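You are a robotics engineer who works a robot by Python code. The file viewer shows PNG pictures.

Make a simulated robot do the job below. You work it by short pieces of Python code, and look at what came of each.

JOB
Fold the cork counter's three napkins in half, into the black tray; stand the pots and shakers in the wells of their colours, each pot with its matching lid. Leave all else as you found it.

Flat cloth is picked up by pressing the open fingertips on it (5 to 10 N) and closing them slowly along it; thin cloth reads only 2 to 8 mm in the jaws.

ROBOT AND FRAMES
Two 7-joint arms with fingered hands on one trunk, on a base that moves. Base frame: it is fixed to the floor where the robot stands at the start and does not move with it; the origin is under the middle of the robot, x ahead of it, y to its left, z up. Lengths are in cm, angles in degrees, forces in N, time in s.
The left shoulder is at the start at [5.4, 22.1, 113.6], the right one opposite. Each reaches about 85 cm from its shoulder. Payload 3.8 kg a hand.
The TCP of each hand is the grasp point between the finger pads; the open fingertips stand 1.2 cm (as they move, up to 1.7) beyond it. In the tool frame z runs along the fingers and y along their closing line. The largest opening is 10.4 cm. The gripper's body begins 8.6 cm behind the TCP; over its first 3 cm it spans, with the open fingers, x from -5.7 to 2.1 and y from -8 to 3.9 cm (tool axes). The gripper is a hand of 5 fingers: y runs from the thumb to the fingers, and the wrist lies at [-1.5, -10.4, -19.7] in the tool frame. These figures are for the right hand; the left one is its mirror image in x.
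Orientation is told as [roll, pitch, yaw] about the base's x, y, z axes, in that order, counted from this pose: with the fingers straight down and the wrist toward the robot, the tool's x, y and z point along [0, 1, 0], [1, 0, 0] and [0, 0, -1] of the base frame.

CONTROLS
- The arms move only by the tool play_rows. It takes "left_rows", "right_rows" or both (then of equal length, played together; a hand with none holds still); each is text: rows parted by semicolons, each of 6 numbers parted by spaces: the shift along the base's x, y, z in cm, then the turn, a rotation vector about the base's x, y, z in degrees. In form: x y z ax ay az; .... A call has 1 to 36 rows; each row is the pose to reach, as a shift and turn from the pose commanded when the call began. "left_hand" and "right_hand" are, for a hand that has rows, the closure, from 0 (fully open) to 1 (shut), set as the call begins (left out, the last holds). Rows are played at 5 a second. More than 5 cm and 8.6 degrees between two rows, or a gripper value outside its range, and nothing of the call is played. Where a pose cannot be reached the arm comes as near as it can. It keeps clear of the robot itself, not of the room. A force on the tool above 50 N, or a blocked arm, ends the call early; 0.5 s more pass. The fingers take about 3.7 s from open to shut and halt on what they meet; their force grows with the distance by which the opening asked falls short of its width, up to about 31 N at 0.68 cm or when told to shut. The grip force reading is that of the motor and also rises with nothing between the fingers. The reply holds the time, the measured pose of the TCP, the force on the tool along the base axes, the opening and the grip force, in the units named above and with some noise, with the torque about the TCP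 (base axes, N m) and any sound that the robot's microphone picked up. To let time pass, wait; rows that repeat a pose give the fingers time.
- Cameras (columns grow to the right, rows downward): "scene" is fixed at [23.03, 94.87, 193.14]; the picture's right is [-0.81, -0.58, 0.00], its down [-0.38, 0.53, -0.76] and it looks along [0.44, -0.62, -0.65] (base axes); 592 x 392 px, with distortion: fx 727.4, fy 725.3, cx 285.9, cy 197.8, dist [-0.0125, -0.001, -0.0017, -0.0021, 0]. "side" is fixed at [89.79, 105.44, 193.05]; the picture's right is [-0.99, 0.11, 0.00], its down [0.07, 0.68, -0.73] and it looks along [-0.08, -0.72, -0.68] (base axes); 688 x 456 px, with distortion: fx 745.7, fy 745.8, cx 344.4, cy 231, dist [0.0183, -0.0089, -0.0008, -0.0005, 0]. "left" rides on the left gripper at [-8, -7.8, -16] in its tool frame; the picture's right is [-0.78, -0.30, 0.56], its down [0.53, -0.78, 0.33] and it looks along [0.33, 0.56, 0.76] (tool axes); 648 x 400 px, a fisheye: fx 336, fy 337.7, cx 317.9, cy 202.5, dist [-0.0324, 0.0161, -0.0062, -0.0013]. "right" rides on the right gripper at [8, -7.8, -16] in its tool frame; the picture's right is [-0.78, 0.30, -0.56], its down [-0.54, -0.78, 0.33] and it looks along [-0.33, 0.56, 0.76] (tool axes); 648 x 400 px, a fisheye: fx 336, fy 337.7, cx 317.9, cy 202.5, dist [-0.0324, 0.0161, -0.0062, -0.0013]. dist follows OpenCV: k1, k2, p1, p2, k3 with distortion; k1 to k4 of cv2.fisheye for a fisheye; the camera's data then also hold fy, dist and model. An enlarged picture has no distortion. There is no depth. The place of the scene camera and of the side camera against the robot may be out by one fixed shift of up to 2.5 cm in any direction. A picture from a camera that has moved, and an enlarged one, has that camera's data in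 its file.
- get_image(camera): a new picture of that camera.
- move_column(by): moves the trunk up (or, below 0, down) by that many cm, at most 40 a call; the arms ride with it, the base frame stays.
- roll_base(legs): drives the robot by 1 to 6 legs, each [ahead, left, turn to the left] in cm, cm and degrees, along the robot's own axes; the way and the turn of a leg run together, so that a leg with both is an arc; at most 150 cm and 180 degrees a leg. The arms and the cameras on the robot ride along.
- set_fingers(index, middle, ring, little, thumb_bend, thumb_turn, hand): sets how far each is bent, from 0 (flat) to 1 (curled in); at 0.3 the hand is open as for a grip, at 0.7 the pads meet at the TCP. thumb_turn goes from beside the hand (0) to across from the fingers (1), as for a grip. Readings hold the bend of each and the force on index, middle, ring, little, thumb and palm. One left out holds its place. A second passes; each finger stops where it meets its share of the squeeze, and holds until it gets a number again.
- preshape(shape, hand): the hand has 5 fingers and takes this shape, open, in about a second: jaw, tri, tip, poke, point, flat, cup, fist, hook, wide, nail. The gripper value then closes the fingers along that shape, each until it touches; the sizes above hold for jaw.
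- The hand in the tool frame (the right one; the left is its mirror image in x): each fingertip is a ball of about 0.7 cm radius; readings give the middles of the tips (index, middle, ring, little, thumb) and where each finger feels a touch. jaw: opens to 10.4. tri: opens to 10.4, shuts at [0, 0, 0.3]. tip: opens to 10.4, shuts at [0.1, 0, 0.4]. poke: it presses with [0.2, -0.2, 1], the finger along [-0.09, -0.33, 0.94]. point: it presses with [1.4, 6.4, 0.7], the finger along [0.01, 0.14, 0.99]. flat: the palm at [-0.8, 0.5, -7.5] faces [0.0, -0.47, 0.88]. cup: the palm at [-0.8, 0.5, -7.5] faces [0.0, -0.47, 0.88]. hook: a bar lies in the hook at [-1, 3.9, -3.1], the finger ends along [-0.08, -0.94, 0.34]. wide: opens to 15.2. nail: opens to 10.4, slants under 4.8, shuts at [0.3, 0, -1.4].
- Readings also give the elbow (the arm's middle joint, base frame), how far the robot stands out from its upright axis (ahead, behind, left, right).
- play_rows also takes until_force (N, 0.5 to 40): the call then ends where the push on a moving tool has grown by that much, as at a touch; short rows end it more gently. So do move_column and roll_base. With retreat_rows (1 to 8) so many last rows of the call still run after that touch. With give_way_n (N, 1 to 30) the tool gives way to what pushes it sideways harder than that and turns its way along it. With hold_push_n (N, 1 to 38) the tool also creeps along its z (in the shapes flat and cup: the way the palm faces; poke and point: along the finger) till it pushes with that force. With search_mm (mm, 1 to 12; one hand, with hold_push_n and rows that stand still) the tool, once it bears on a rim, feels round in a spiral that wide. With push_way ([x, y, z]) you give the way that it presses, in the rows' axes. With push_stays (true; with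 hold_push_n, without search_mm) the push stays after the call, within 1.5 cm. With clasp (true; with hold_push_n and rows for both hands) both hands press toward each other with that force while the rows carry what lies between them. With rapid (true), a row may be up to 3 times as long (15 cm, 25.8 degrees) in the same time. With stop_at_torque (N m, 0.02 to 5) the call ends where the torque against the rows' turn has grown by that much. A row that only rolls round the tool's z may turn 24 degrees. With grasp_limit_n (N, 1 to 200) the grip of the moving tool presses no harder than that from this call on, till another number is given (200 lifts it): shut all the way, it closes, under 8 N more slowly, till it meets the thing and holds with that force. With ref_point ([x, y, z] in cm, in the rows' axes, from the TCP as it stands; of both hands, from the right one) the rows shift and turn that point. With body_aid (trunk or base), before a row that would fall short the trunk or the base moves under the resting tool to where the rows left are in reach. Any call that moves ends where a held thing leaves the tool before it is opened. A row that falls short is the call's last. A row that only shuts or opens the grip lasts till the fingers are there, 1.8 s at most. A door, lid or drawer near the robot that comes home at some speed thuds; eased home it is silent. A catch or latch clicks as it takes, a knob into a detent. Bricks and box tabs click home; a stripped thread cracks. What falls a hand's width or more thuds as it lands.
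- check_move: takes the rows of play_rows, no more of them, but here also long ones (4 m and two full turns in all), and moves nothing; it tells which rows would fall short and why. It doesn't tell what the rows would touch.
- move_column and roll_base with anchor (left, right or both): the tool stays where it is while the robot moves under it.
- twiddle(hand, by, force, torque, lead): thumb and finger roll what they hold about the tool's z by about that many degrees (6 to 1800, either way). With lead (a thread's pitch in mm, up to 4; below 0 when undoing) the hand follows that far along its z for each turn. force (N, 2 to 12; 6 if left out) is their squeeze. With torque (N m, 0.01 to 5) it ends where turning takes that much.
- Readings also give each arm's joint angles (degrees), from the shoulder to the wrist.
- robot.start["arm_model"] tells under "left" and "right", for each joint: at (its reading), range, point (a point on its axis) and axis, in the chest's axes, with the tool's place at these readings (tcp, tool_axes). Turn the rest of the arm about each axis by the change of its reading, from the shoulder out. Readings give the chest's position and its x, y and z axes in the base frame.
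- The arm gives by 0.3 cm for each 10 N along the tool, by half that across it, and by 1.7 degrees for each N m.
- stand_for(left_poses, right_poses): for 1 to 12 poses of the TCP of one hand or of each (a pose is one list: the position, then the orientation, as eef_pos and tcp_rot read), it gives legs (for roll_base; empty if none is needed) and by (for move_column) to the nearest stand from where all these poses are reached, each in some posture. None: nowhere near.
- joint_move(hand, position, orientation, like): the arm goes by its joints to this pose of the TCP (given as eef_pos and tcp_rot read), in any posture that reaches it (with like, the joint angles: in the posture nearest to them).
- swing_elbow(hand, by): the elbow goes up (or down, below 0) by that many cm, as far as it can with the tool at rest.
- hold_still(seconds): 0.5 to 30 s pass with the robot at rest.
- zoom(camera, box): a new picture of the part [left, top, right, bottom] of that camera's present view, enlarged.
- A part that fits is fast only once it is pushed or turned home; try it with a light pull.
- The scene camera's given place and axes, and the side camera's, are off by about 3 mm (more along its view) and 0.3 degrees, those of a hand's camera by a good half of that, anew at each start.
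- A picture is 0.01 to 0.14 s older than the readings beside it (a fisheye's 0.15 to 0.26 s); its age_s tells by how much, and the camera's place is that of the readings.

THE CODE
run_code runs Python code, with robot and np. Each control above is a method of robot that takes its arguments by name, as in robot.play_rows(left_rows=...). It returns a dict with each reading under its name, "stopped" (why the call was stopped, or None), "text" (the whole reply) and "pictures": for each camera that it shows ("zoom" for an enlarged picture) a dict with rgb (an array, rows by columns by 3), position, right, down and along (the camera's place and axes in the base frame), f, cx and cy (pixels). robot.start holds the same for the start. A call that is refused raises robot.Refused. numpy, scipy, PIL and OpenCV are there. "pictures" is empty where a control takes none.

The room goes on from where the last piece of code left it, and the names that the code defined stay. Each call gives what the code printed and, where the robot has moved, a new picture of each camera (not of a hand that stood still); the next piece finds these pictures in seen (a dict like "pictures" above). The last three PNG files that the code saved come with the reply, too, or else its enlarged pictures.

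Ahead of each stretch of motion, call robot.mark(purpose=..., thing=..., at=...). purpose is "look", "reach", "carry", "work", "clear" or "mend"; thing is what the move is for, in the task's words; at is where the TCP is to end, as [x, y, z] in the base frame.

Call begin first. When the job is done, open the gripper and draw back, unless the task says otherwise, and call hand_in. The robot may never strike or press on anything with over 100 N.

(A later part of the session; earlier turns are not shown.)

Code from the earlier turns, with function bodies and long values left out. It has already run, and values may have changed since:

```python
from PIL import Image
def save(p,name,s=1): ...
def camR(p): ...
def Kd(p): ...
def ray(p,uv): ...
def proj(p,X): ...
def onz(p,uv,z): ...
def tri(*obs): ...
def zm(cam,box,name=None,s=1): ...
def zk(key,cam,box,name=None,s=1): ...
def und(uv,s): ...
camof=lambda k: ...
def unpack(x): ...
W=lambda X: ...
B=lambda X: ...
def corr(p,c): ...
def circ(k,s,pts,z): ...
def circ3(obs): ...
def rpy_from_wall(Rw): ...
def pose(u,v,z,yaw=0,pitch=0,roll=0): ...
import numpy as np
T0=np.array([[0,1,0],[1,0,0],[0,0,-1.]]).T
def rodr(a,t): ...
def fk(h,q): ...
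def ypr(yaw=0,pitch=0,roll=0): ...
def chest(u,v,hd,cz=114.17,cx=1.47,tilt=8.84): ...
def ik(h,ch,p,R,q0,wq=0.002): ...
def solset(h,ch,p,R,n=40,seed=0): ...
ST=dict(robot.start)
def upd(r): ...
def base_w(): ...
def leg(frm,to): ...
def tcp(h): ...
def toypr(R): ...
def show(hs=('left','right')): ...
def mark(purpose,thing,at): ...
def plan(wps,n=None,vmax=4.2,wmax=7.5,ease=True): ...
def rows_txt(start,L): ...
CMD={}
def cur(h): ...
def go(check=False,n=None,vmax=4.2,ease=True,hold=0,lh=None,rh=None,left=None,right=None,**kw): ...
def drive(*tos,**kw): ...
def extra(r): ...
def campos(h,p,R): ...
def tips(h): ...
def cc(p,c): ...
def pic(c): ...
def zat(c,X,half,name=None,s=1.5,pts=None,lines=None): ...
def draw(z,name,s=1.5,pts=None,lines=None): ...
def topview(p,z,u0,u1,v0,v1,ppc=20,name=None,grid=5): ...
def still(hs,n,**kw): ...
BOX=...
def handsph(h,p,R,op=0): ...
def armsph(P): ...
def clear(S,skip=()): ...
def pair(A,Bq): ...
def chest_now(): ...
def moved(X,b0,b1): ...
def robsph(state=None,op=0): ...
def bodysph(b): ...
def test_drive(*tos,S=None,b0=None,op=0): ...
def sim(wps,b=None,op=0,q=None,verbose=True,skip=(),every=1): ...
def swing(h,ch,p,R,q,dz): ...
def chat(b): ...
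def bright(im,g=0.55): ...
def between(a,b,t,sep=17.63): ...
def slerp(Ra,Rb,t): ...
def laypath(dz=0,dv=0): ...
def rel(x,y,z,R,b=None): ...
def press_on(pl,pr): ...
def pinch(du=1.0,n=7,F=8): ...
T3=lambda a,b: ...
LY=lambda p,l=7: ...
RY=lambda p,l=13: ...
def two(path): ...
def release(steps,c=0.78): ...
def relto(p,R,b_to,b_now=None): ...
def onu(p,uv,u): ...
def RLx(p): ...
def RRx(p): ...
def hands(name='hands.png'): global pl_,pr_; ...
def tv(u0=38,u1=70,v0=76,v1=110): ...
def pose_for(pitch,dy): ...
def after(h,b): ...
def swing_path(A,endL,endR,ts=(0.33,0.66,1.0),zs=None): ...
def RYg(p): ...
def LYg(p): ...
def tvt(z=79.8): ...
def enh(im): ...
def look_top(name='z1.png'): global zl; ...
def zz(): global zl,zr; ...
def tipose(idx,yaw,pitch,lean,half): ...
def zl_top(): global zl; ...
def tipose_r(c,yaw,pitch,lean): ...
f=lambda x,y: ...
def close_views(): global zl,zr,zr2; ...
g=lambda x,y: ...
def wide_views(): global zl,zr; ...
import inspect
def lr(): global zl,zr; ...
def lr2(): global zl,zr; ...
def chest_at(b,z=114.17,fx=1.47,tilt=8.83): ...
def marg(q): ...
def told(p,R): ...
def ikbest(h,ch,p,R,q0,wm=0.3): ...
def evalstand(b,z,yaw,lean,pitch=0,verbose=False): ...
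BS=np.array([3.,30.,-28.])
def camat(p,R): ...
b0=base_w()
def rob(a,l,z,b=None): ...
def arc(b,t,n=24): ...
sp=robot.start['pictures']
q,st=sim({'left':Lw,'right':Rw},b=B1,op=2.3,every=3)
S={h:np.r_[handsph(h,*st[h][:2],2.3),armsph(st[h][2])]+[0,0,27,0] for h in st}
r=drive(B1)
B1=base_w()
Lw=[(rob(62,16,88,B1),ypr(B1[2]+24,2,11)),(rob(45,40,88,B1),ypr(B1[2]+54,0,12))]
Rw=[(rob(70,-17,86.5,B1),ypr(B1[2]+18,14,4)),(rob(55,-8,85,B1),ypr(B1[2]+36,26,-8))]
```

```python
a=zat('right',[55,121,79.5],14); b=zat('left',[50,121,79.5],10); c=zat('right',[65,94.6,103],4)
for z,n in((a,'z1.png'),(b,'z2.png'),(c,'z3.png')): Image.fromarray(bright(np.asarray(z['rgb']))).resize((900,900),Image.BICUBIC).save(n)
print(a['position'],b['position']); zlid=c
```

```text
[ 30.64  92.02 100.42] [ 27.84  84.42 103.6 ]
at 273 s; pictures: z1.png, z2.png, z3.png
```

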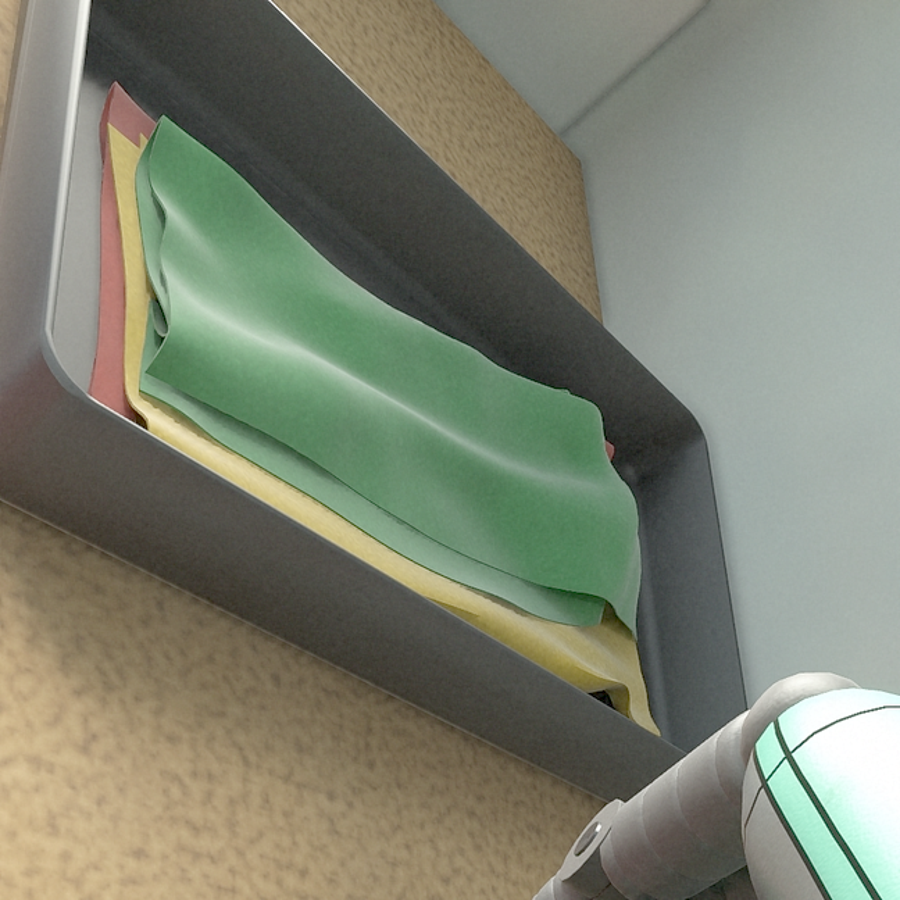

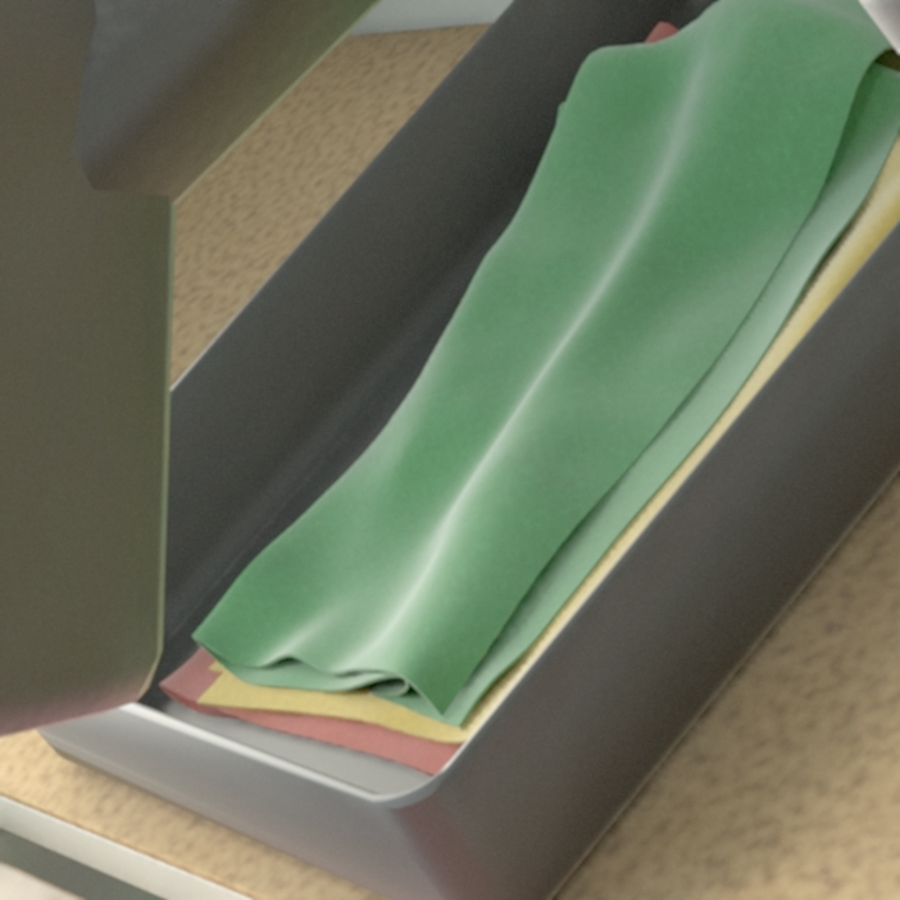

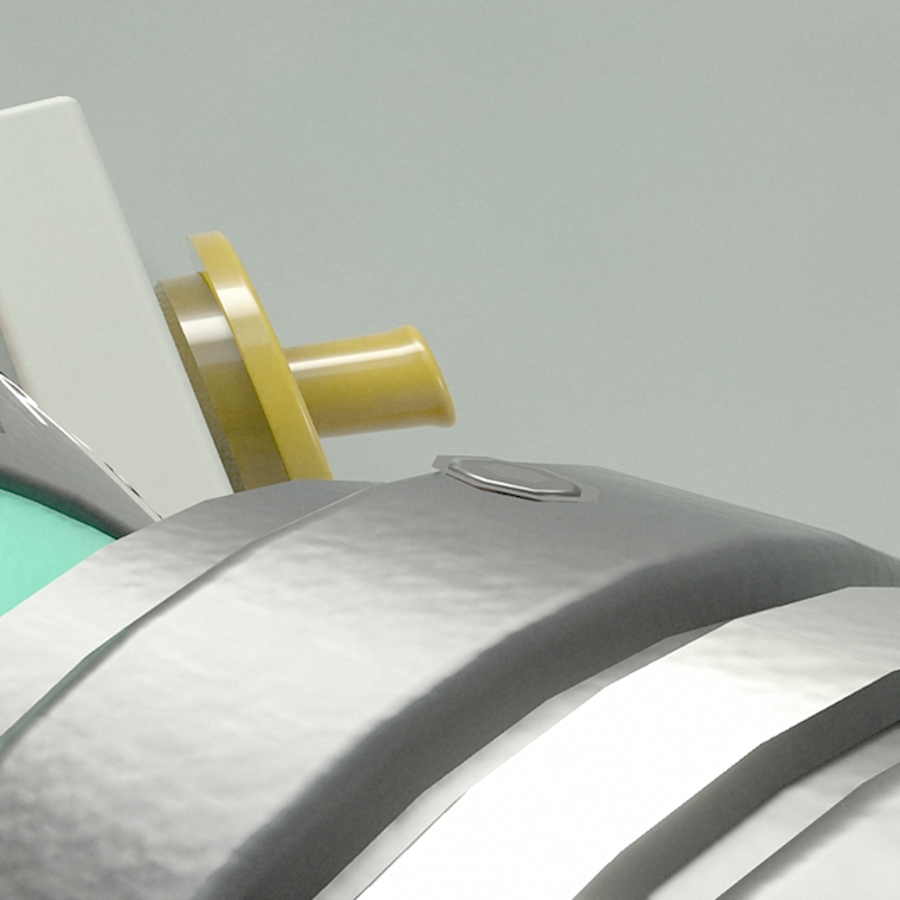

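```python
def axd(p,uv,c):
    d=ray(p,np.array(uv,float)); o=p['position']; n=np.array([-d[1],d[0]])/np.hypot(d[0],d[1]); s=(np.array(c)-o[:2])@d[:2]/(d[:2]@d[:2])
    return round(float((o[:2]-c)@n),2),round(float(o[2]+s*d[2]),2)
k=648/900
for nm,uv in(('disc',(205,232)),('plug',(180,276)),('knobL',(350,337)),('knobR',(385,428)),('lipL',(408,325)),('lipR',(450,427))):
    print(nm,axd(zlid,np.array(uv)*k,[65.0,94.62]))
mark('clear','green napkin',Lw[-1][0])
r=go(left=Lw,right=Rw,lh=0.72,rh=0.72); show()
mark('reach','green lid',Lw[-1][0]+[0,0,28])
r=upd(robot.move_column(by=28)); CMD.clear(); show(); print(ST['trunk travel left (down, up)'],ST['stands out'])
```

```text
disc (3.0, 102.05)
plug (2.4, 101.58)
knobL (1.1, 103.15)
knobR (-0.27, 103.12)
lipL (1.15, 103.79)
lipR (-0.36, 103.77)
t 277.3 stopped None base [-17.09  35.18  59.55] chest [-13.37  41.64  99.71] tilt 20.4
left p [-28.78  94.22  88.06] ypr [113.6  -0.   12. ] F [ 0.3  -0.28  0.2 ] open 2.75 gf 0.1 ff [0.0, 0.0, 0.1, 0.0, 0.0, 0.0] 
    elbow [-57.7   67.17  98.82] q [114.9, 104.0, -75.2, 138.4, 66.9, -91.1, 89.2]
right p [17.71 78.41 85.04] ypr [95.4 26.1 -7.8] F [-0.02  0.22 -0.3 ] open 2.93 gf 0.1 ff [0.0, 0.1, 0.0, 0.0, 0.0, 0.0] 
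    elbow [36.79 31.   97.49] q [105.4, 70.2, -85.6, 131.5, -126.6, 34.3, -131.2]
t 281.3 stopped None base [-17.09  35.18  59.55] chest [-18.16  33.55 129.51] tilt 1.4
left p [-28.76  94.24 115.93] ypr [113.5   0.1  12. ] F [0.44 0.05 0.3 ] open 2.75 gf 0.0 ff [0.0, 0.0, 0.0, 0.0, 0.1, 0.0] 
    elbow [-58.08  66.57 129.1 ] q [58.4, 86.9, -46.5, 122.7, 57.2, -88.0, 91.1]
right p [ 17.68  78.48 112.9 ] ypr [95.3 25.9 -7.9] F [-0.34 -0.22 -0.1 ] open 2.93 gf 0.0 ff [0.0, 0.1, 0.0, 0.0, 0.0, 0.1] 
    elbow [ 31.44  29.14 123.5 ] q [69.7, 56.5, -70.7, 110.2, -119.2, 33.6, -150.3]
[-36.6, 9.1] [59.0, 37.0, 58.0, 52.0]
at 281 s; pictures: scene, right, left, side
```

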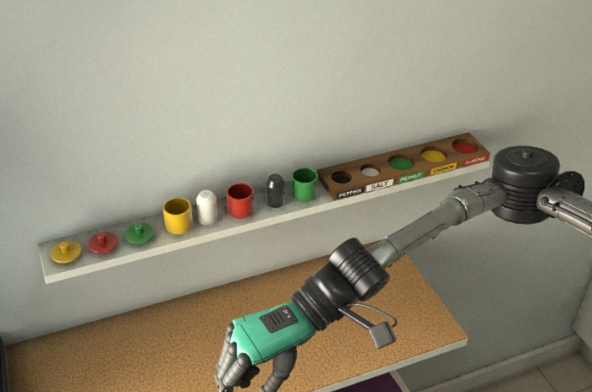

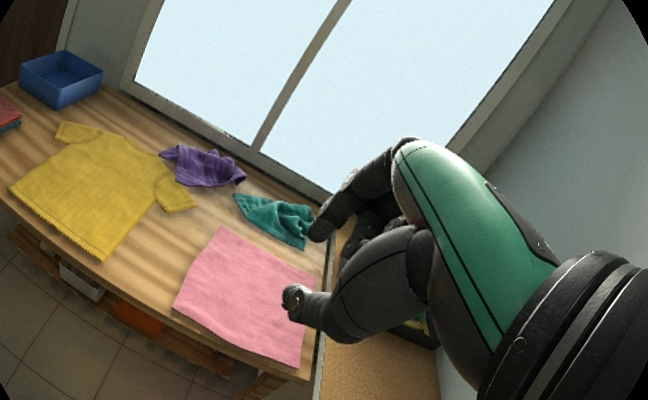

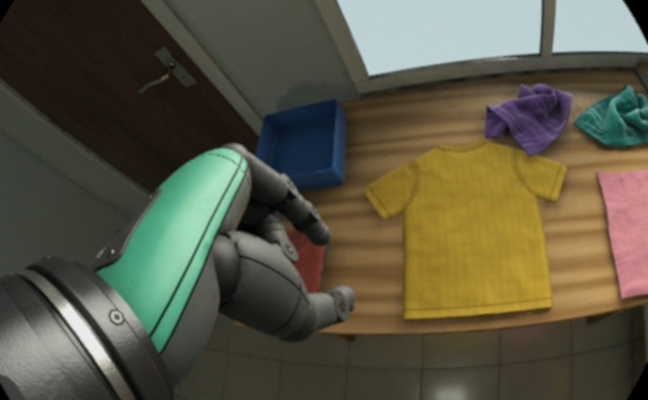

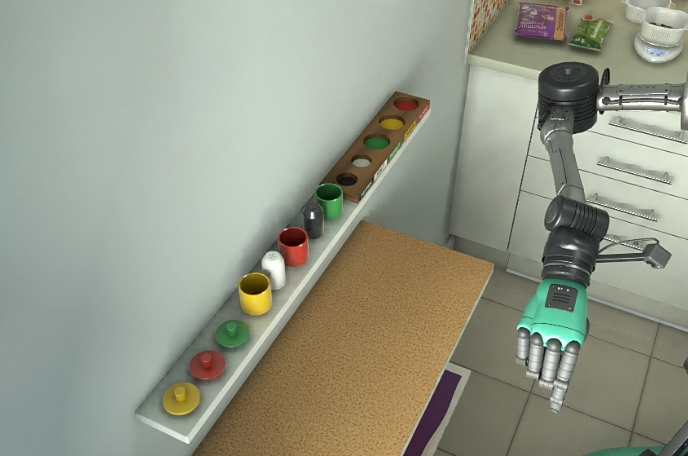

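```python
B1=base_w(); cp,cR=chest_now()
def chest_for(b):
    p,Rz=moved(cp,B1,np.array(b,float)); return p,Rz@cR
def ev(b,yaw=54,lean=12,verbose=False):
    ch=chest_for(b); R=ypr(yaw,0,lean); q=np.array(ST['left_joint angles'],float); worst=999; emax=0; w2=999
    for v,zz in((50,115),(66,112),(82,104),(94.6,104),(94.6,110),(74,110),(56,113),(42,106),(36,114),(25,114),(14,114),(14,106),(30,114),(50,113),(70,106)):
        q,e,P=ik('left',ch,np.array([65.2,v,zz]),R,q); m=marg(q); m[3]=min(144-q[3],q[3]-30)
        worst=min(worst,m.min()); emax=max(emax,e)
        if verbose: print(v,zz,'%.2f'%e,q.round(0),P[3].round(0))
    return float(round(worst,0)),float(round(emax,2))
res=[(*ev((u,v,hd)),u,v,hd) for u in(2,5,8,11) for v in(26,30,34,38) for hd in(-35,-28,-20,-10)]
res.sort(key=lambda r:-r[0]+100*(r[1]>0.1))
for r in res[:12]: print(r)
ev(res[0][2:],verbose=True)
```

```text
(1.0, 0.06, 5, 26, -10)
(1.0, 0.05, 5, 30, -10)
(1.0, 0.1, 8, 26, -10)
(1.0, 0.08, 11, 26, -10)
(1.0, 0.06, 11, 30, -10)
(1.0, 0.06, 11, 34, -10)
(1.0, 0.35, 2, 26, -35)
(1.0, 0.18, 2, 26, -28)
(1.0, 0.17, 2, 26, -20)
(1.0, 0.39, 2, 30, -35)
(1.0, 0.27, 2, 30, -28)
(1.0, 0.14, 2, 30, -20)
50 115 0.00 [  66.   55.  -50.  101.   39. -105.   95.] [ 32.  67. 123.]
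66 112 0.02 [ 55.  75. -45.  97.  47. -84.  84.] [ 25.  73. 126.]
82 104 0.00 [ 46.  81. -48.  74.  56. -57.  69.] [ 22.  75. 126.]
94.6 104 0.02 [ 58.  69. -44.  35.  63. -51.  33.] [ 27.  72. 124.]
94.6 110 0.00 [ 66.  71. -44.  38.  60. -59.  33.] [ 27.  72. 126.]
74 110 0.01 [ 52.  81. -46.  89.  52. -72.  77.] [ 22.  74. 127.]
56 113 0.01 [ 60.  63. -47. 102.  41. -97.  92.] [ 29.  70. 123.]
42 106 0.00 [  60.   43.  -56.   98.   29. -103.  105.] [ 34.  62. 119.]
36 114 0.00 [  70.   33.  -56.   93.   30. -113.  103.] [ 38.  57. 122.]
25 114 0.06 [  76.   15.  -63.   78.   29. -114.  109.] [ 40.  48. 123.]
14 114 0.01 [  83.   -7.  -66.   51.   27. -108.  110.] [ 38.  36. 126.]
14 106 0.00 [  75.   -6.  -69.   51.   24. -102.  114.] [ 37.  37. 122.]
30 114 0.02 [  75.   24.  -61.   86.   31. -114.  108.] [ 39.  52. 123.]
50 113 0.00 [  65.   56.  -53.  102.   39. -102.   97.] [ 32.  67. 123.]
70 106 0.00 [ 50.  79. -50.  93.  48. -71.  85.] [ 23.  74. 126.]
at 281 s; pictures: none, as the robot has not moved
```

```python
def ev(b,yaw=54,lean=12,verbose=False,pitch=0):
    ch=chest_for(b); R=ypr(yaw,pitch,lean); worst=999; emax=0
    q,e,P=ikbest('left',ch,[65.2,30,112],R,np.array([100,50,-100,100,60,-95,120.]))
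    for v,zz in((30,112),(50,113),(66,112),(82,104),(94.6,104),(94.6,110),(74,110),(56,113),(42,106),(36,113),(25,113),(14,113),(14,106)):
        q,e,P=ik('left',ch,np.array([65.2,v,zz]),R,q); m=marg(q); m[3]=min(144-q[3],q[3]-25)
        worst=min(worst,m.min()); emax=max(emax,e)
        if verbose: print(v,zz,'%.2f'%e,q.round(0),P[3].round(0))
    return float(round(worst,0)),float(round(emax,2))
res=[(*ev((u,v,hd)),u,v,hd) for u in(2,5,8,11) for v in(26,30,34) for hd in(-35,-28,-20,-10)]
res.sort(key=lambda r:-r[0]+100*(r[1]>0.1))
for r in res[:12]: print(r)
ev(res[0][2:],verbose=True)
for ln in(5,12,20): print(ln,ev(res[0][2:],lean=ln),ev(res[0][2:],lean=ln,yaw=45))
```

```text
(14.0, 0.02, 2, 26, -35)
(13.0, 0.02, 2, 30, -28)
(13.0, 0.02, 2, 34, -28)
(11.0, 0.02, 5, 30, -20)
(11.0, 0.01, 5, 34, -20)
(10.0, 0.02, 5, 26, -28)
(10.0, 0.01, 5, 34, -28)
(10.0, 0.02, 8, 26, -20)
(10.0, 0.02, 8, 30, -20)
(9.0, 0.02, 2, 26, -28)
(9.0, 0.02, 2, 30, -35)
(9.0, 0.01, 5, 26, -35)
30 112 0.00 [ 119.   63. -120.  106.   65.  -97.  132.] [ 42.  55. 135.]
50 113 0.01 [ 130.  102. -120.  115.   48.  -98.  102.] [ 32.  68. 126.]
66 112 0.00 [ 131.  120. -110.  106.   42.  -88.   75.] [ 25.  70. 121.]
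82 104 0.02 [ 131.  125. -111.   80.   45.  -66.   53.] [ 23.  70. 119.]
94.6 104 0.00 [ 138.  111. -111.   39.   59.  -54.   25.] [ 29.  69. 123.]
94.6 110 0.02 [131. 109. -98.  42.  56. -61.  25.] [ 29.  69. 125.]
74 110 0.01 [ 127.  123. -106.   96.   45.  -79.   65.] [ 23.  70. 121.]
56 113 0.00 [ 129.  110. -115.  114.   45.  -95.   91.] [ 28.  69. 124.]
42 106 0.00 [ 126.   86. -133.  114.   51.  -90.  123.] [ 37.  64. 130.]
36 113 0.02 [ 129.   74. -128.  111.   62.  -97.  126.] [ 40.  60. 134.]
25 113 0.00 [ 122.   52. -125.   99.   72.  -94.  136.] [ 43.  50. 138.]
14 113 0.00 [ 114.   31. -120.   80.   78.  -94.  137.] [ 44.  39. 138.]
14 106 0.01 [ 108.   30. -123.   80.   75.  -89.  142.] [ 45.  38. 135.]
5 (5.0, 0.02) (9.0, 0.02)
12 (14.0, 0.02) (6.0, 0.02)
20 (14.0, 0.02) (-0.0, 0.02)
at 281 s; pictures: none, as the robot has not moved
```

```python
BS=np.array([2.5,31.5,-28.])
test_drive(BS,op=3)
tgt=after('left',BS); print(tgt[0],toypr(tgt[1]))
mark('reach','green lid',tgt[0])
r=drive(BS); show()
```

```text
[  2.5  31.5 -28. ] {'left': (4.5, 'wall', 2), 'right': (10.9, 'rack', 8), 'body': (12.0, 'counter', 11)}
[ 61.01  45.69 115.93] [25.98  0.1  12.  ]
t 285.9 stopped None base [  2.72  31.64 -27.35] chest [  0.62  32.93 129.51] tilt 1.4
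left p [ 60.67  46.86 116.05] ypr [26.6  0.2 12.1] F [ 0.02 -0.22  0.2 ] open 2.75 gf 0.1 ff [0.1, 0.1, 0.0, 0.0, 0.0, 0.0] 
    elbow [ 31.46  74.56 129.21] q [58.5, 87.0, -46.5, 122.8, 57.3, -88.1, 91.0]
right p [ 47.47  -0.38 113.01] ypr [ 8.4 25.9 -7.9] F [ 0.19 -0.11  0.  ] open 2.93 gf 0.0 ff [0.0, 0.0, 0.0, 0.0, 0.0, 0.0] 
    elbow [ -1.04 -16.84 123.62] q [69.8, 56.6, -70.7, 110.3, -119.1, 33.7, -150.3]
at 286 s; pictures: scene, right, left, side
```

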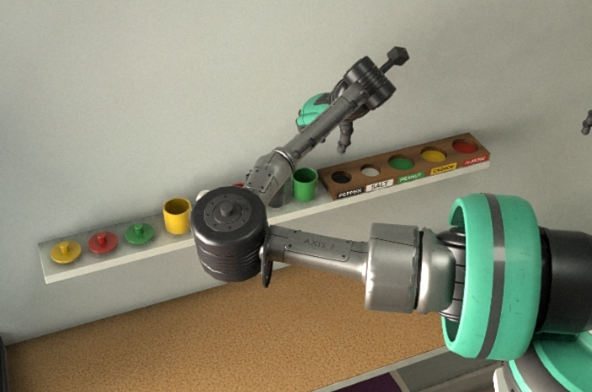

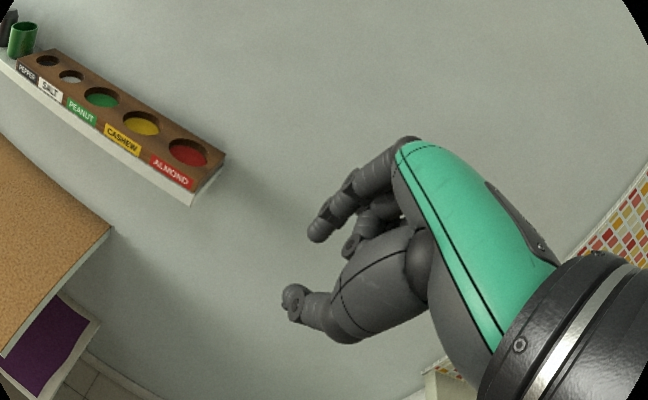

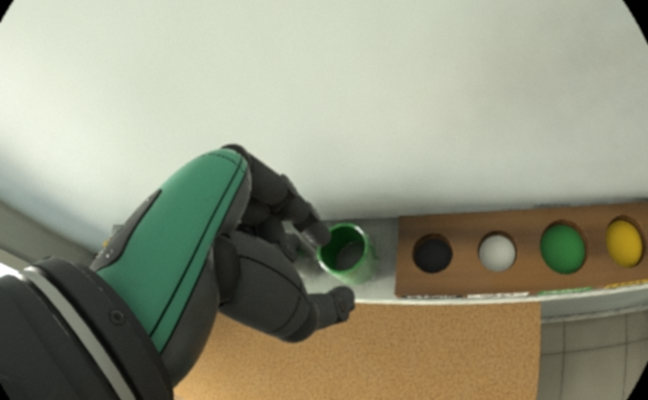

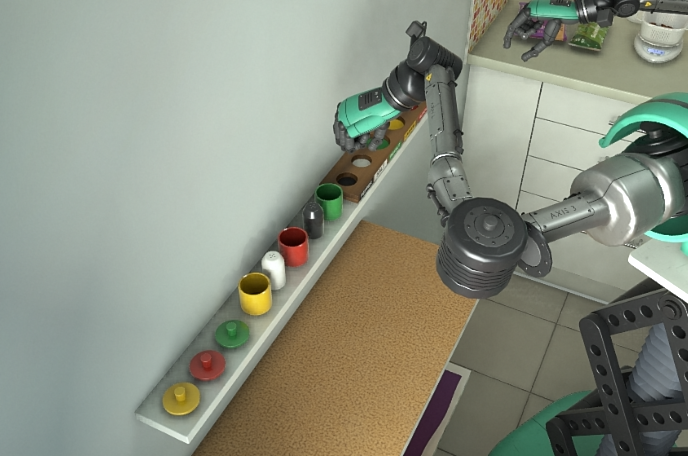

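```python
from scipy import ndimage, optimize
WELL={'pepper':(65.48,42.06,1.99),'salt':(65.48,35.8,2.0),'green':(65.48,28.93,2.68),'yellow':(65.48,21.6,2.69),'red':(65.48,14.25,2.68)}
POT={'green':(65.07,50.01),'pepper':(64.98,55.99),'red':(65.07,62.76),'salt':(65.04,69.17),'yellow':(65.2,74.49)}
LID={'green':(65.0,81.78),'red':(65.0,88.29),'yellow':(65.0,94.62)}
def circ(c,r,z,a0=0,a1=360,n=90):
    a=np.radians(np.linspace(a0,a1,n)); return np.c_[c[0]+r*np.cos(a),c[1]+r*np.sin(a),np.full(n,z)]
def edgescore(p,G,c,r,z,a0,a1,n=90):
    uv=proj(p,circ(c,r,z,a0,a1,n)); t=np.gradient(uv,axis=0); nn=np.c_[t[:,1],-t[:,0]]/np.linalg.norm(t,axis=1)[:,None]
    s=0
    for gx,gy in G:
        s=s+(ndimage.map_coordinates(gx,uv.T[::-1],order=1)*nn[:,0]+ndimage.map_coordinates(gy,uv.T[::-1],order=1)*nn[:,1])**2
    return np.sqrt(np.sqrt(s)).mean()
def grads(p,sig):
    im=np.sqrt(np.asarray(p['rgb']).astype(float)+4)
    return [(ndimage.gaussian_filter(im[...,k],sig,order=(0,1)),ndimage.gaussian_filter(im[...,k],sig,order=(1,0))) for k in range(3)]
def fitc(p,c,r,z,a0=0,a1=360,rng=0.7,sig=1.5,fitr=False):
    G=grads(p,sig); best=(-1,)
    for du in np.arange(-rng,rng+1e-6,0.05):
        for dv in np.arange(-rng,rng+1e-6,0.05):
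            s=edgescore(p,G,(c[0]+du,c[1]+dv),r,z,a0,a1,48)
            if s>best[0]: best=(s,c[0]+du,c[1]+dv)
    x0=list(best[1:])+([r] if fitr else [])
    o=optimize.minimize(lambda x:-edgescore(p,G,x[:2],x[2] if fitr else r,z,a0,a1),x0,method='Nelder-Mead',options=dict(xatol=2e-3,initial_simplex=np.vstack([x0,np.array(x0)+0.04*np.eye(len(x0))])))
    return o.x
def tile(zs,name,lines=None,size=560,pts=None):
    ims=[]
    for i,z in enumerate(zs):
        im=np.asarray(z['rgb']); s=size/im.shape[0]
        draw(dict(z,rgb=bright(im) if im.mean()<90 else im),'tmp.jpg',s,pts[i] if pts else None,lines[i] if lines else None); ims.append(np.asarray(Image.open('tmp.jpg'))[:size])
    h=min(i.shape[0] for i in ims); Image.fromarray(np.hstack([i[:h] for i in ims])).save(name)
for cam in('left','right'):
    zs=[];ls=[]
    for k in(('pepper','green','yellow') if cam=='left' else ('green','yellow','red')):
        w=WELL[k]; z=zat(cam,[w[0],w[1],103.5],4.5); f=fitc(z,w[:2],w[2],103.52,fitr=True); print(cam,k,f,f[:2]-w[:2],z['position'])
        zs.append(z); ls.append([circ(f,f[2],103.52)])
    tile(zs,cam+'.png',ls,480)
z=zat('left',[65,50,106],4.5); f=fitc(z,POT['green'],2.47,106.58,fitr=True); print('pot',f); tile([z,z],'z1.png',[[circ(f,f[2],106.58)],[]],600,pts=[None,tips('left')[[0,4]]])
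```

```text
left pepper [65.42 41.85  1.95] [-0.06 -0.21] [ 55.77  39.25 133.49]
left green [65.33 28.88  2.63] [-0.15 -0.05] [ 55.77  39.25 133.49]
left yellow [65.28 21.62  2.62] [-0.2   0.02] [ 55.77  39.25 133.49]
right green [65.46 29.13  2.68] [-0.02  0.2 ] [ 32.62   3.95 125.11]
right yellow [65.41 21.62  2.71] [-0.07  0.02] [ 32.62   3.95 125.11]
right red [65.3  14.2   2.67] [-0.18 -0.05] [ 32.62   3.95 125.11]
pot [65.05 49.69  2.45]
at 286 s; pictures: left.png, right.png, z1.png
```

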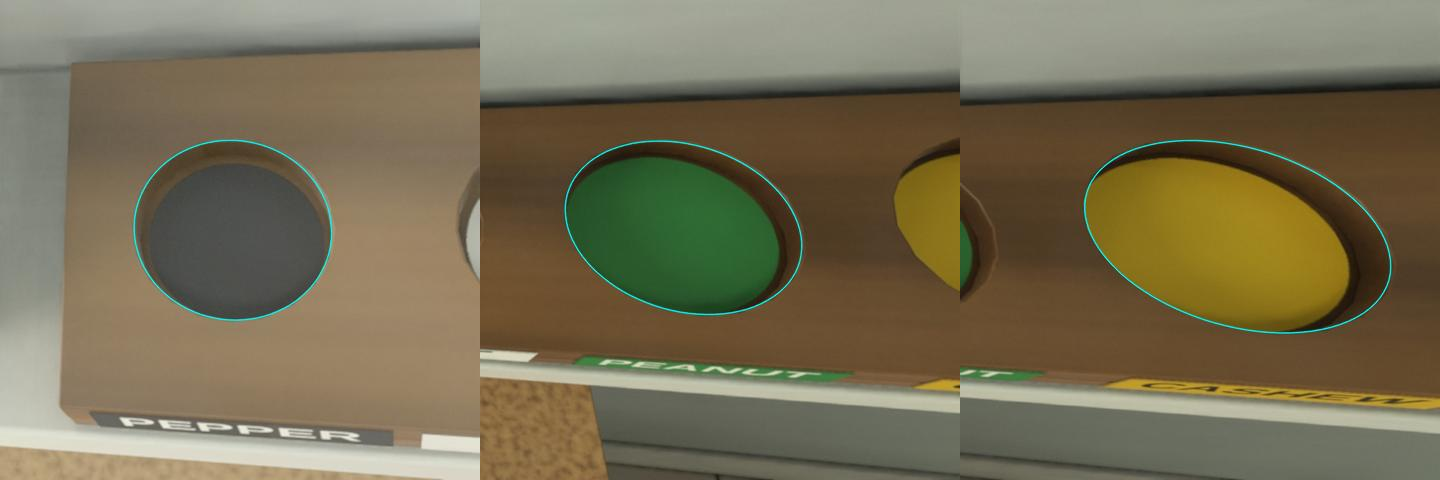

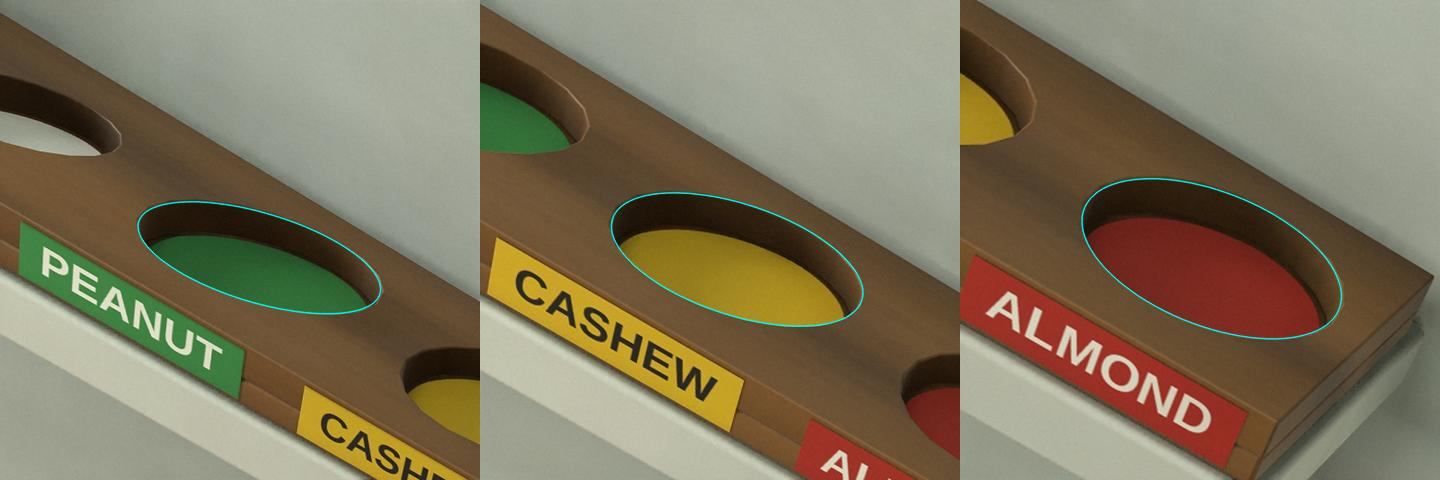

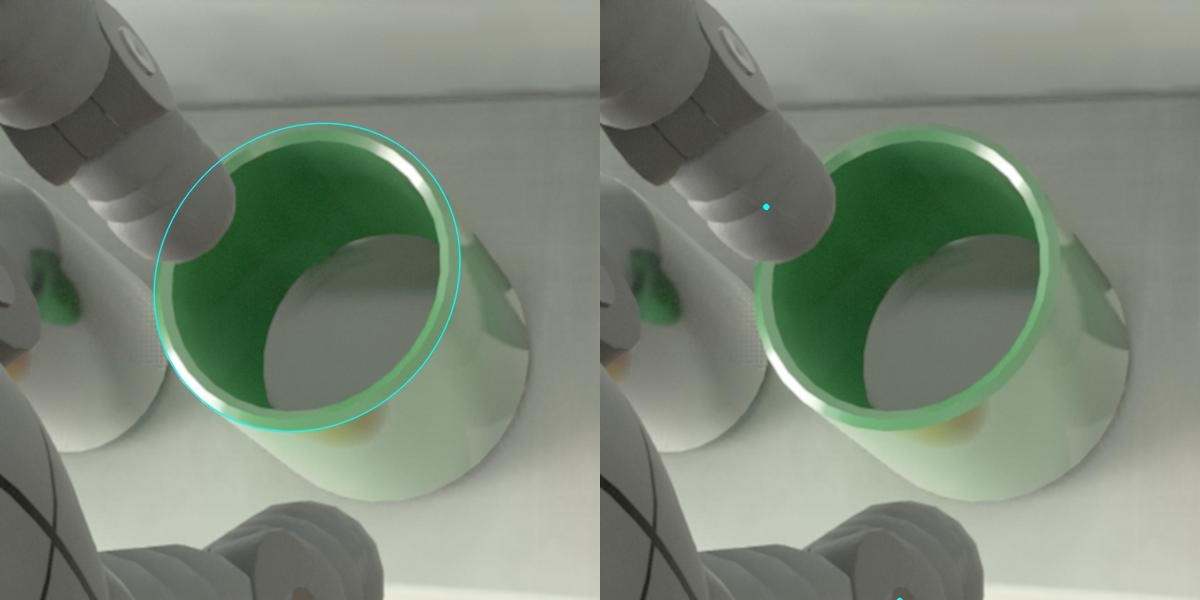

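```python
DZ=-0.35; DV=-0.18   # left-hand frame against the model
CYL={}
for k,c in POT.items(): CYL[k]=[c[0],c[1]+DV,(1.78 if k in('salt','pepper') else 2.47),101.8+DZ,(107.98 if k in('salt','pepper') else 106.58)+DZ]
for k,c in LID.items(): CYL[k+'lid']=[c[0],c[1]+DV,2.58,101.8+DZ,102.87+DZ]; CYL[k+'knob']=[c[0],c[1]+DV,0.75,101.8+DZ,104.5+DZ]
def hs_tip(p,R,op):
    g=op/2+0.55
    S=[(0.05,g,0.37,0.72),(0.3,0.75*g+1.5,-1.3,0.85),(0.55,0.5*g+2.9,-3.6,0.95),(0.65,2.9,-7.8,1.15),
       (0,-g,0.35,0.72),(0,-0.8*g-1.4,-1.4,0.95),(0,-0.4*g-3,-4.2,1.3),(0,-3.3,-7.5,1.8)]
    for x,dz in((-1.0,0),(-2.7,-0.6),(-4.1,-1.4)): S+=[(x,-0.4,-4.7+dz,0.75),(x,1.0,-3.2+dz,0.85),(x,3.3,-3.6+dz,0.95),(x*1.08,2.9,-7.8,1.15)]
    for y,z in((1.5,-8.8),(-1,-10.6),(-3.5,-12.5)):
        for x in(0.4,-1.7,-3.8): S.append((x,y,z,1.9))
    S+=[(-1.5,-7,-15.3,3.8),(-1.5,-10.4,-19.7,5.0),(8.4,-8.5,-17,2.1),(4,-8.5,-16.8,1)]
    S=np.array(S,float); S[:,0]*=-1
    return np.c_[np.array(p)+S[:,:3]@(R@T0).T,S[:,3]]
def clr2(S,skip=()):
    out=[clear(S,('pots','lids')+tuple(skip))]
    for k,(u,v,r,z0,z1) in CYL.items():
        if k in skip: continue
        d=np.hypot(np.maximum(np.hypot(S[:,0]-u,S[:,1]-v)-r,0),np.maximum(S[:,2]-z1,0))-S[:,3]
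        out.append((round(float(d.min()),2),k,int(d.argmin())))
    return sorted(out)[:3]
BOX['shelf']=(61.2,70,10.6,99,99.75,101.45); BOX['rack']=(61.5,69.4,10.7,45.4,101.4,103.17)
MID=np.array([-0.05,0.03,-0.365])
def gp(c,R): return (np.array(c,float)-R@MID,R)
def mid(): 
    t=tips('left'); return (t[0]+t[4])/2
def simL(w,op,skip=(),every=2,q=None):
    ch=chest_now(); q=np.array(ST['left_joint angles'] if q is None else q,float)
    out=plan({'left':[cur('left')]+[(np.array(p,float),R) for p,R in w]},vmax=1.5)['left']; worst={}; mm=999
    for p,R in out:
        q,e,P=ik('left',ch,p,R,q); mm=min(mm,marg(q).min())
        for c in clr2(hs_tip(p,R,op),skip):
            if c[0]<worst.get(c[1],(99,))[0]: worst[c[1]]=(c[0],c[2],tuple(p.round(1).tolist()))
    print('e %.2f margin %.0f'%(e,mm),q.round(0),P[3].round(0),sorted(worst.items(),key=lambda x:x[1][0])[:4]); return q
RG=ypr(54,0,13)
Lw=[gp((63,62,113),ypr(40,0,13)),gp((64.6,77,111.3),ypr(52,0,13)),gp((65,81.6,106.6),RG)]
simL(Lw+[gp((65,81.6,103.45),RG)],2.8)
Rw=[((46,-0.3,108),ypr(17,38,-17)),((44.6,-0.1,103),ypr(26,49,-26)),((44,0,101),ypr(30,55,-30))]
q,_=sim({'left':Lw,'right':Rw},op=2.8,every=6,skip=('pots','lids'))
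go(left=Lw,right=Rw,check=True);
for k in POT:
    for yaw in(45,54,65):
        z=(105.0 if k in('salt','pepper') else 104.9); op=2*CYL[k][2]+1.1
        print(k,yaw,clr2(hs_tip(*gp((CYL[k][0],CYL[k][1],z),ypr(yaw,0,13)),op),(k,)))
```

```text
e 0.01 margin 21 [ 51. 109. -74.  90.  64. -46.  89.] [ 23.  78. 134.] [('greenlid', (0.22, 0, (65.0, 81.7, 103.8))), ('greenknob', (0.43, 4, (65.0, 81.7, 104.5))), ('shelf', (1.3, 0, (65.0, 81.7, 103.8))), ('wall', (2.0, 2, (65.0, 81.3, 108.3)))]
 l [ 61.  48. 116.] e0.0 H(4.9, 'wall', 2) A(19.7, 'wall', 6) el[ 31.  75. 130.]| r [ 47.  -0. 113.] e0.0 H(18.2, 'rack', 0) A(40.2, 'wall', 6) el[ -1. -17. 123.]| (40.2, (31, 31))
 l [ 63.  62. 113.] e0.0 H(3.2, 'wall', 2) A(18.4, 'wall', 6) el[ 24.  78. 135.]| r [ 46.  -0. 108.] e6.0 H(17.4, 'rack', 0) A(41.9, 'rack', 6) el[ -5. -15. 118.]| (55.1, (31, 2))
 l [ 64.  76. 112.] e0.0 H(2.3, 'wall', 2) A(16.8, 'wall', 6) el[ 22.  78. 136.]| r [ 45.  -0. 103.] e18.7 H(17.6, 'shelf', 0) A(40.8, 'shelf', 6) el[ -2.   0. 103.]| (51.3, (40, 40))
 l [ 65.  82. 107.] e0.0 H(1.9, 'wall', 2) A(16.1, 'wall', 6) el[ 23.  78. 135.]| r [ 44.  -0. 101.] e22.2 H(18.0, 'shelf', 0) A(40.7, 'shelf', 6) el[  1.   5. 102.]| (49.3, (40, 40))
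{'left': array([ 52., 111., -71.,  91.,  67., -49.,  85.]), 'right': array([  14.,    4.,   10.,   83.,  -90.,   67., -171.])}
11 rows; every row is in reach
left fingertips at the last pose, as now bent (base frame): [[100.8, 34.3, 106.6], [97.7, 35.1, 111.3], [96.8, 36.7, 111.7], [96.2, 37.8, 112.2], [96.7, 32.7, 106.7]]
right fingertips at the last pose, as now bent (base frame): [[38.5, -24.6, 102.3], [32.9, -25.5, 102.7], [31.9, -27.0, 102.0], [31.2, -28.1, 101.7], [36.0, -22.7, 99.2]]
green 45 [(0.17, 'pepper', 14), (0.9, 'wall', 2), (4.35, 'red', 18)]
green 54 [(0.09, 'pepper', 10), (1.5, 'wall', 2), (4.76, 'red', 18)]
green 65 [(0.05, 'pepper', 10), (1.4, 'rack', 4), (5.48, 'red', 14)]
pepper 45 [(1.2, 'wall', 2), (1.28, 'green', 4), (1.53, 'red', 1)]
pepper 54 [(0.77, 'green', 5), (1.0, 'red', 1), (1.8, 'wall', 2)]
pepper 65 [(0.14, 'green', 5), (0.44, 'red', 1), (2.5, 'wall', 2)]
red 45 [(0.17, 'salt', 14), (0.9, 'wall', 2), (2.38, 'pepper', 4)]
red 54 [(0.17, 'salt', 14), (1.5, 'wall', 2), (1.74, 'pepper', 5)]
red 65 [(0.28, 'salt', 10), (0.98, 'pepper', 5), (2.3, 'wall', 2)]
salt 45 [(0.37, 'yellow', 1), (1.1, 'wall', 2), (1.62, 'red', 5)]
salt 54 [(-0.13, 'yellow', 1), (1.07, 'red', 5), (1.7, 'wall', 2)]
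salt 65 [(-0.38, 'yellow', 1), (0.44, 'red', 5), (2.5, 'wall', 2)]
yellow 45 [(0.7, 'wall', 2), (1.14, 'salt', 4), (3.1, 'greenlid', 0)]
yellow 54 [(0.6, 'salt', 4), (1.3, 'wall', 2), (2.69, 'greenlid', 0)]
yellow 65 [(-0.17, 'salt', 5), (2.1, 'wall', 2), (2.3, 'greenlid', 0)]
at 286 s; pictures: scene, side
```

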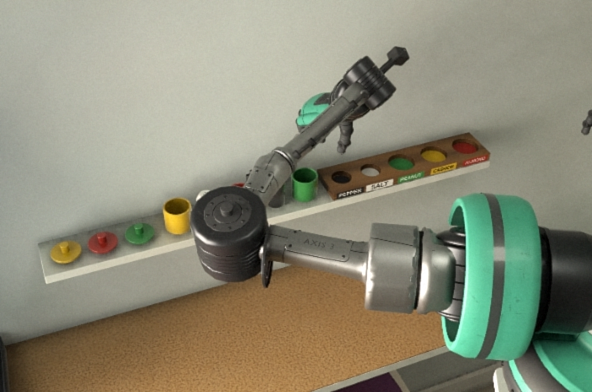

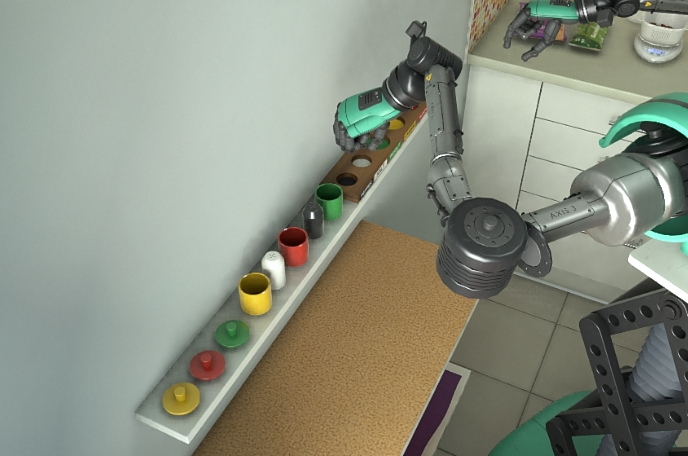

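```python
_src=inspect.getsource(hs_tip).replace('op/2+0.55','op/2+0.75'); exec(_src)
RG=ypr(49,0,12)
c=np.array([CYL['pepper'][0],CYL['pepper'][1],0])
Lw=[gp((63.8,53.5,112.5),ypr(42,0,12)),gp(c+[0,0,109.2],RG)]
simL(Lw+[gp(c+[0,0,105.6],RG)],4.6,skip=('pepper',))
mark('reach','pepper shaker',gp(c+[0,0,105.6],RG)[0])
r=go(left=Lw,lh=0.55); show(['left']); print(tips('left')[[0,4]],mid())
z=zat('left',c+[0,0,106.5],5); zs=zat('side',c+[0,0,107],5)
tile([z],'z1.png',[[circ(c,1.78,106.45),circ(c,1.1,107.63),circ(c,1.78,101.45)]],900,pts=[tips('left')[[0,4]]])
tile([zs],'z2.png',None,700,pts=[tips('left')[[0,4]]+[0,-DV,-DZ]])
```

```text
e 0.01 margin 22 [ 50.  88. -55. 112.  48. -82. 109.] [ 31.  75. 129.] [('green', (1.03, 4, (65.0, 55.9, 106.6))), ('wall', (1.3, 2, (65.0, 55.9, 109.1))), ('red', (1.49, 1, (65.0, 55.9, 106.0)))]
t 288.2 stopped None base [  2.72  31.63 -27.35] chest [  0.61  32.96 129.51] tilt 1.3
left p [ 64.88  55.83 109.57] ypr [48.9 -0.1 12. ] F [-0.28 -0.3   0.2 ] open 4.49 gf 0.1 ff [0.0, 0.0, 0.0, 0.0, 0.0, 0.1] 
    elbow [ 30.64  75.11 129.1 ] q [51.4, 89.1, -51.2, 112.4, 50.7, -85.5, 105.2]
[[ 66.92  57.98 109.15]
 [ 62.87  53.43 109.28]] [ 64.9   55.7  109.22]
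at 288 s; pictures: scene, left, side, z1.png, z2.png
```

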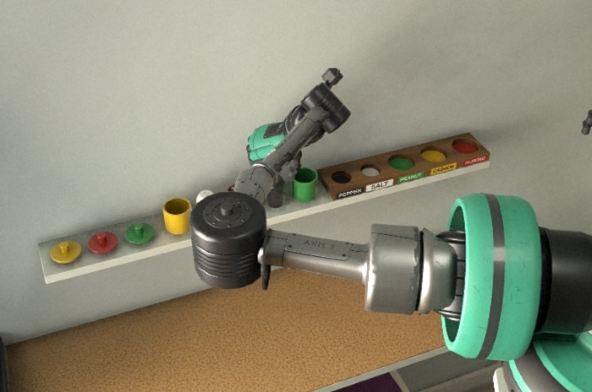

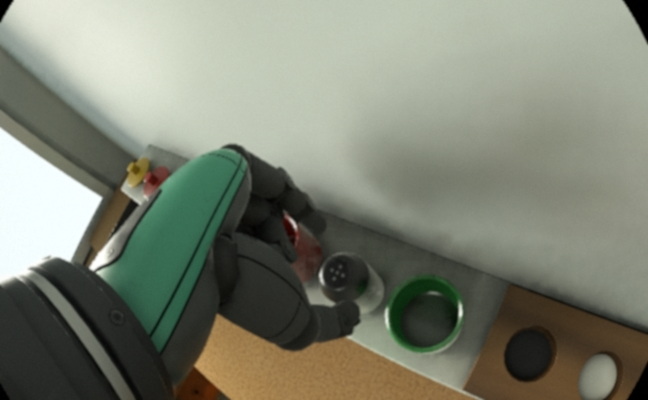

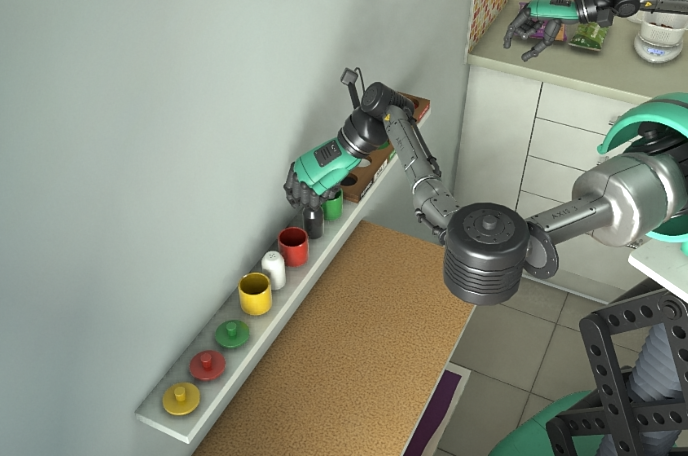

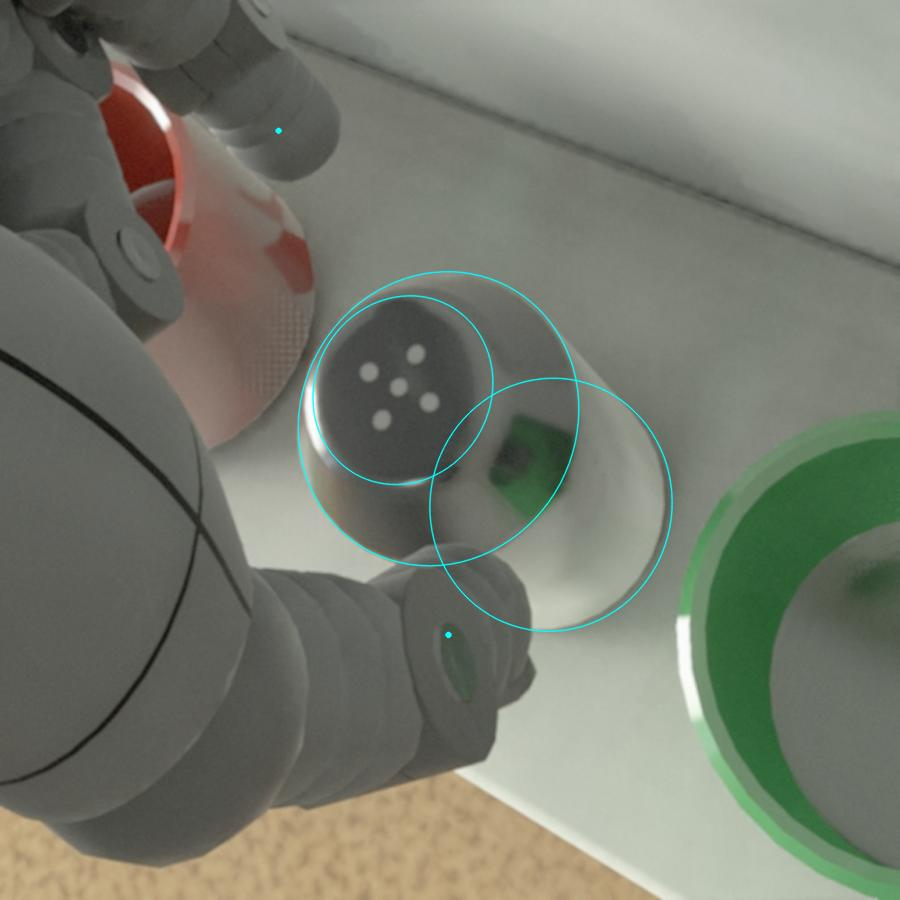

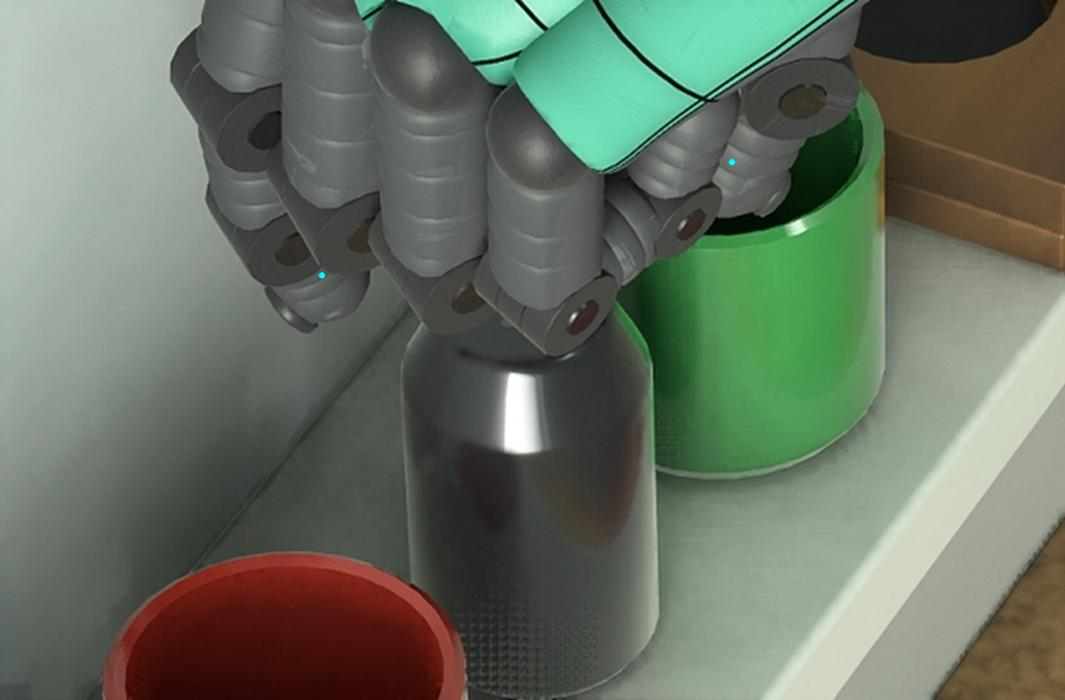

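```python
c=np.array([65.0,55.86,0])
r=go(left=[gp(c+[0,0,105.6],RG)],vmax=1.6,until_force=4); print(r['stopped'])
assert not r['stopped']
r=still(['left'],2,left_hand=1,grasp_limit_n=12); show(['left']); print(tips('left')[[0,4]],mid(),r.get('left_touch'))
z=zat('left',c+[0,0,105],5)
tile([z],'z1.png',[[circ(c,1.78,106.45),circ(c,1.1,107.63),circ(c,1.78,101.45)]],900,pts=[tips('left')[[0,4]]])
```

```text
None
t 291.7 stopped None base [  2.72  31.63 -27.35] chest [  0.61  32.97 129.51] tilt 1.3
left p [ 64.93  55.86 105.96] ypr [48.9 -0.2 12. ] F [ 0.19 -0.47  0.4 ] open 3.07 gf 11.5 ff [11.3, 0.0, 0.0, 0.1, 11.2, 0.0] 
    elbow [ 30.83  75.   128.5 ] q [48.2, 88.4, -53.6, 111.6, 47.8, -81.5, 108.3]
[[ 66.37  57.32 105.54]
 [ 63.36  53.97 105.6 ]] [ 64.87  55.65 105.57] [[0.04, 1.74, 0.4], None, None, None, [-0.03, -1.81, 0.3]]
at 292 s; pictures: scene, left, side, z1.png
```

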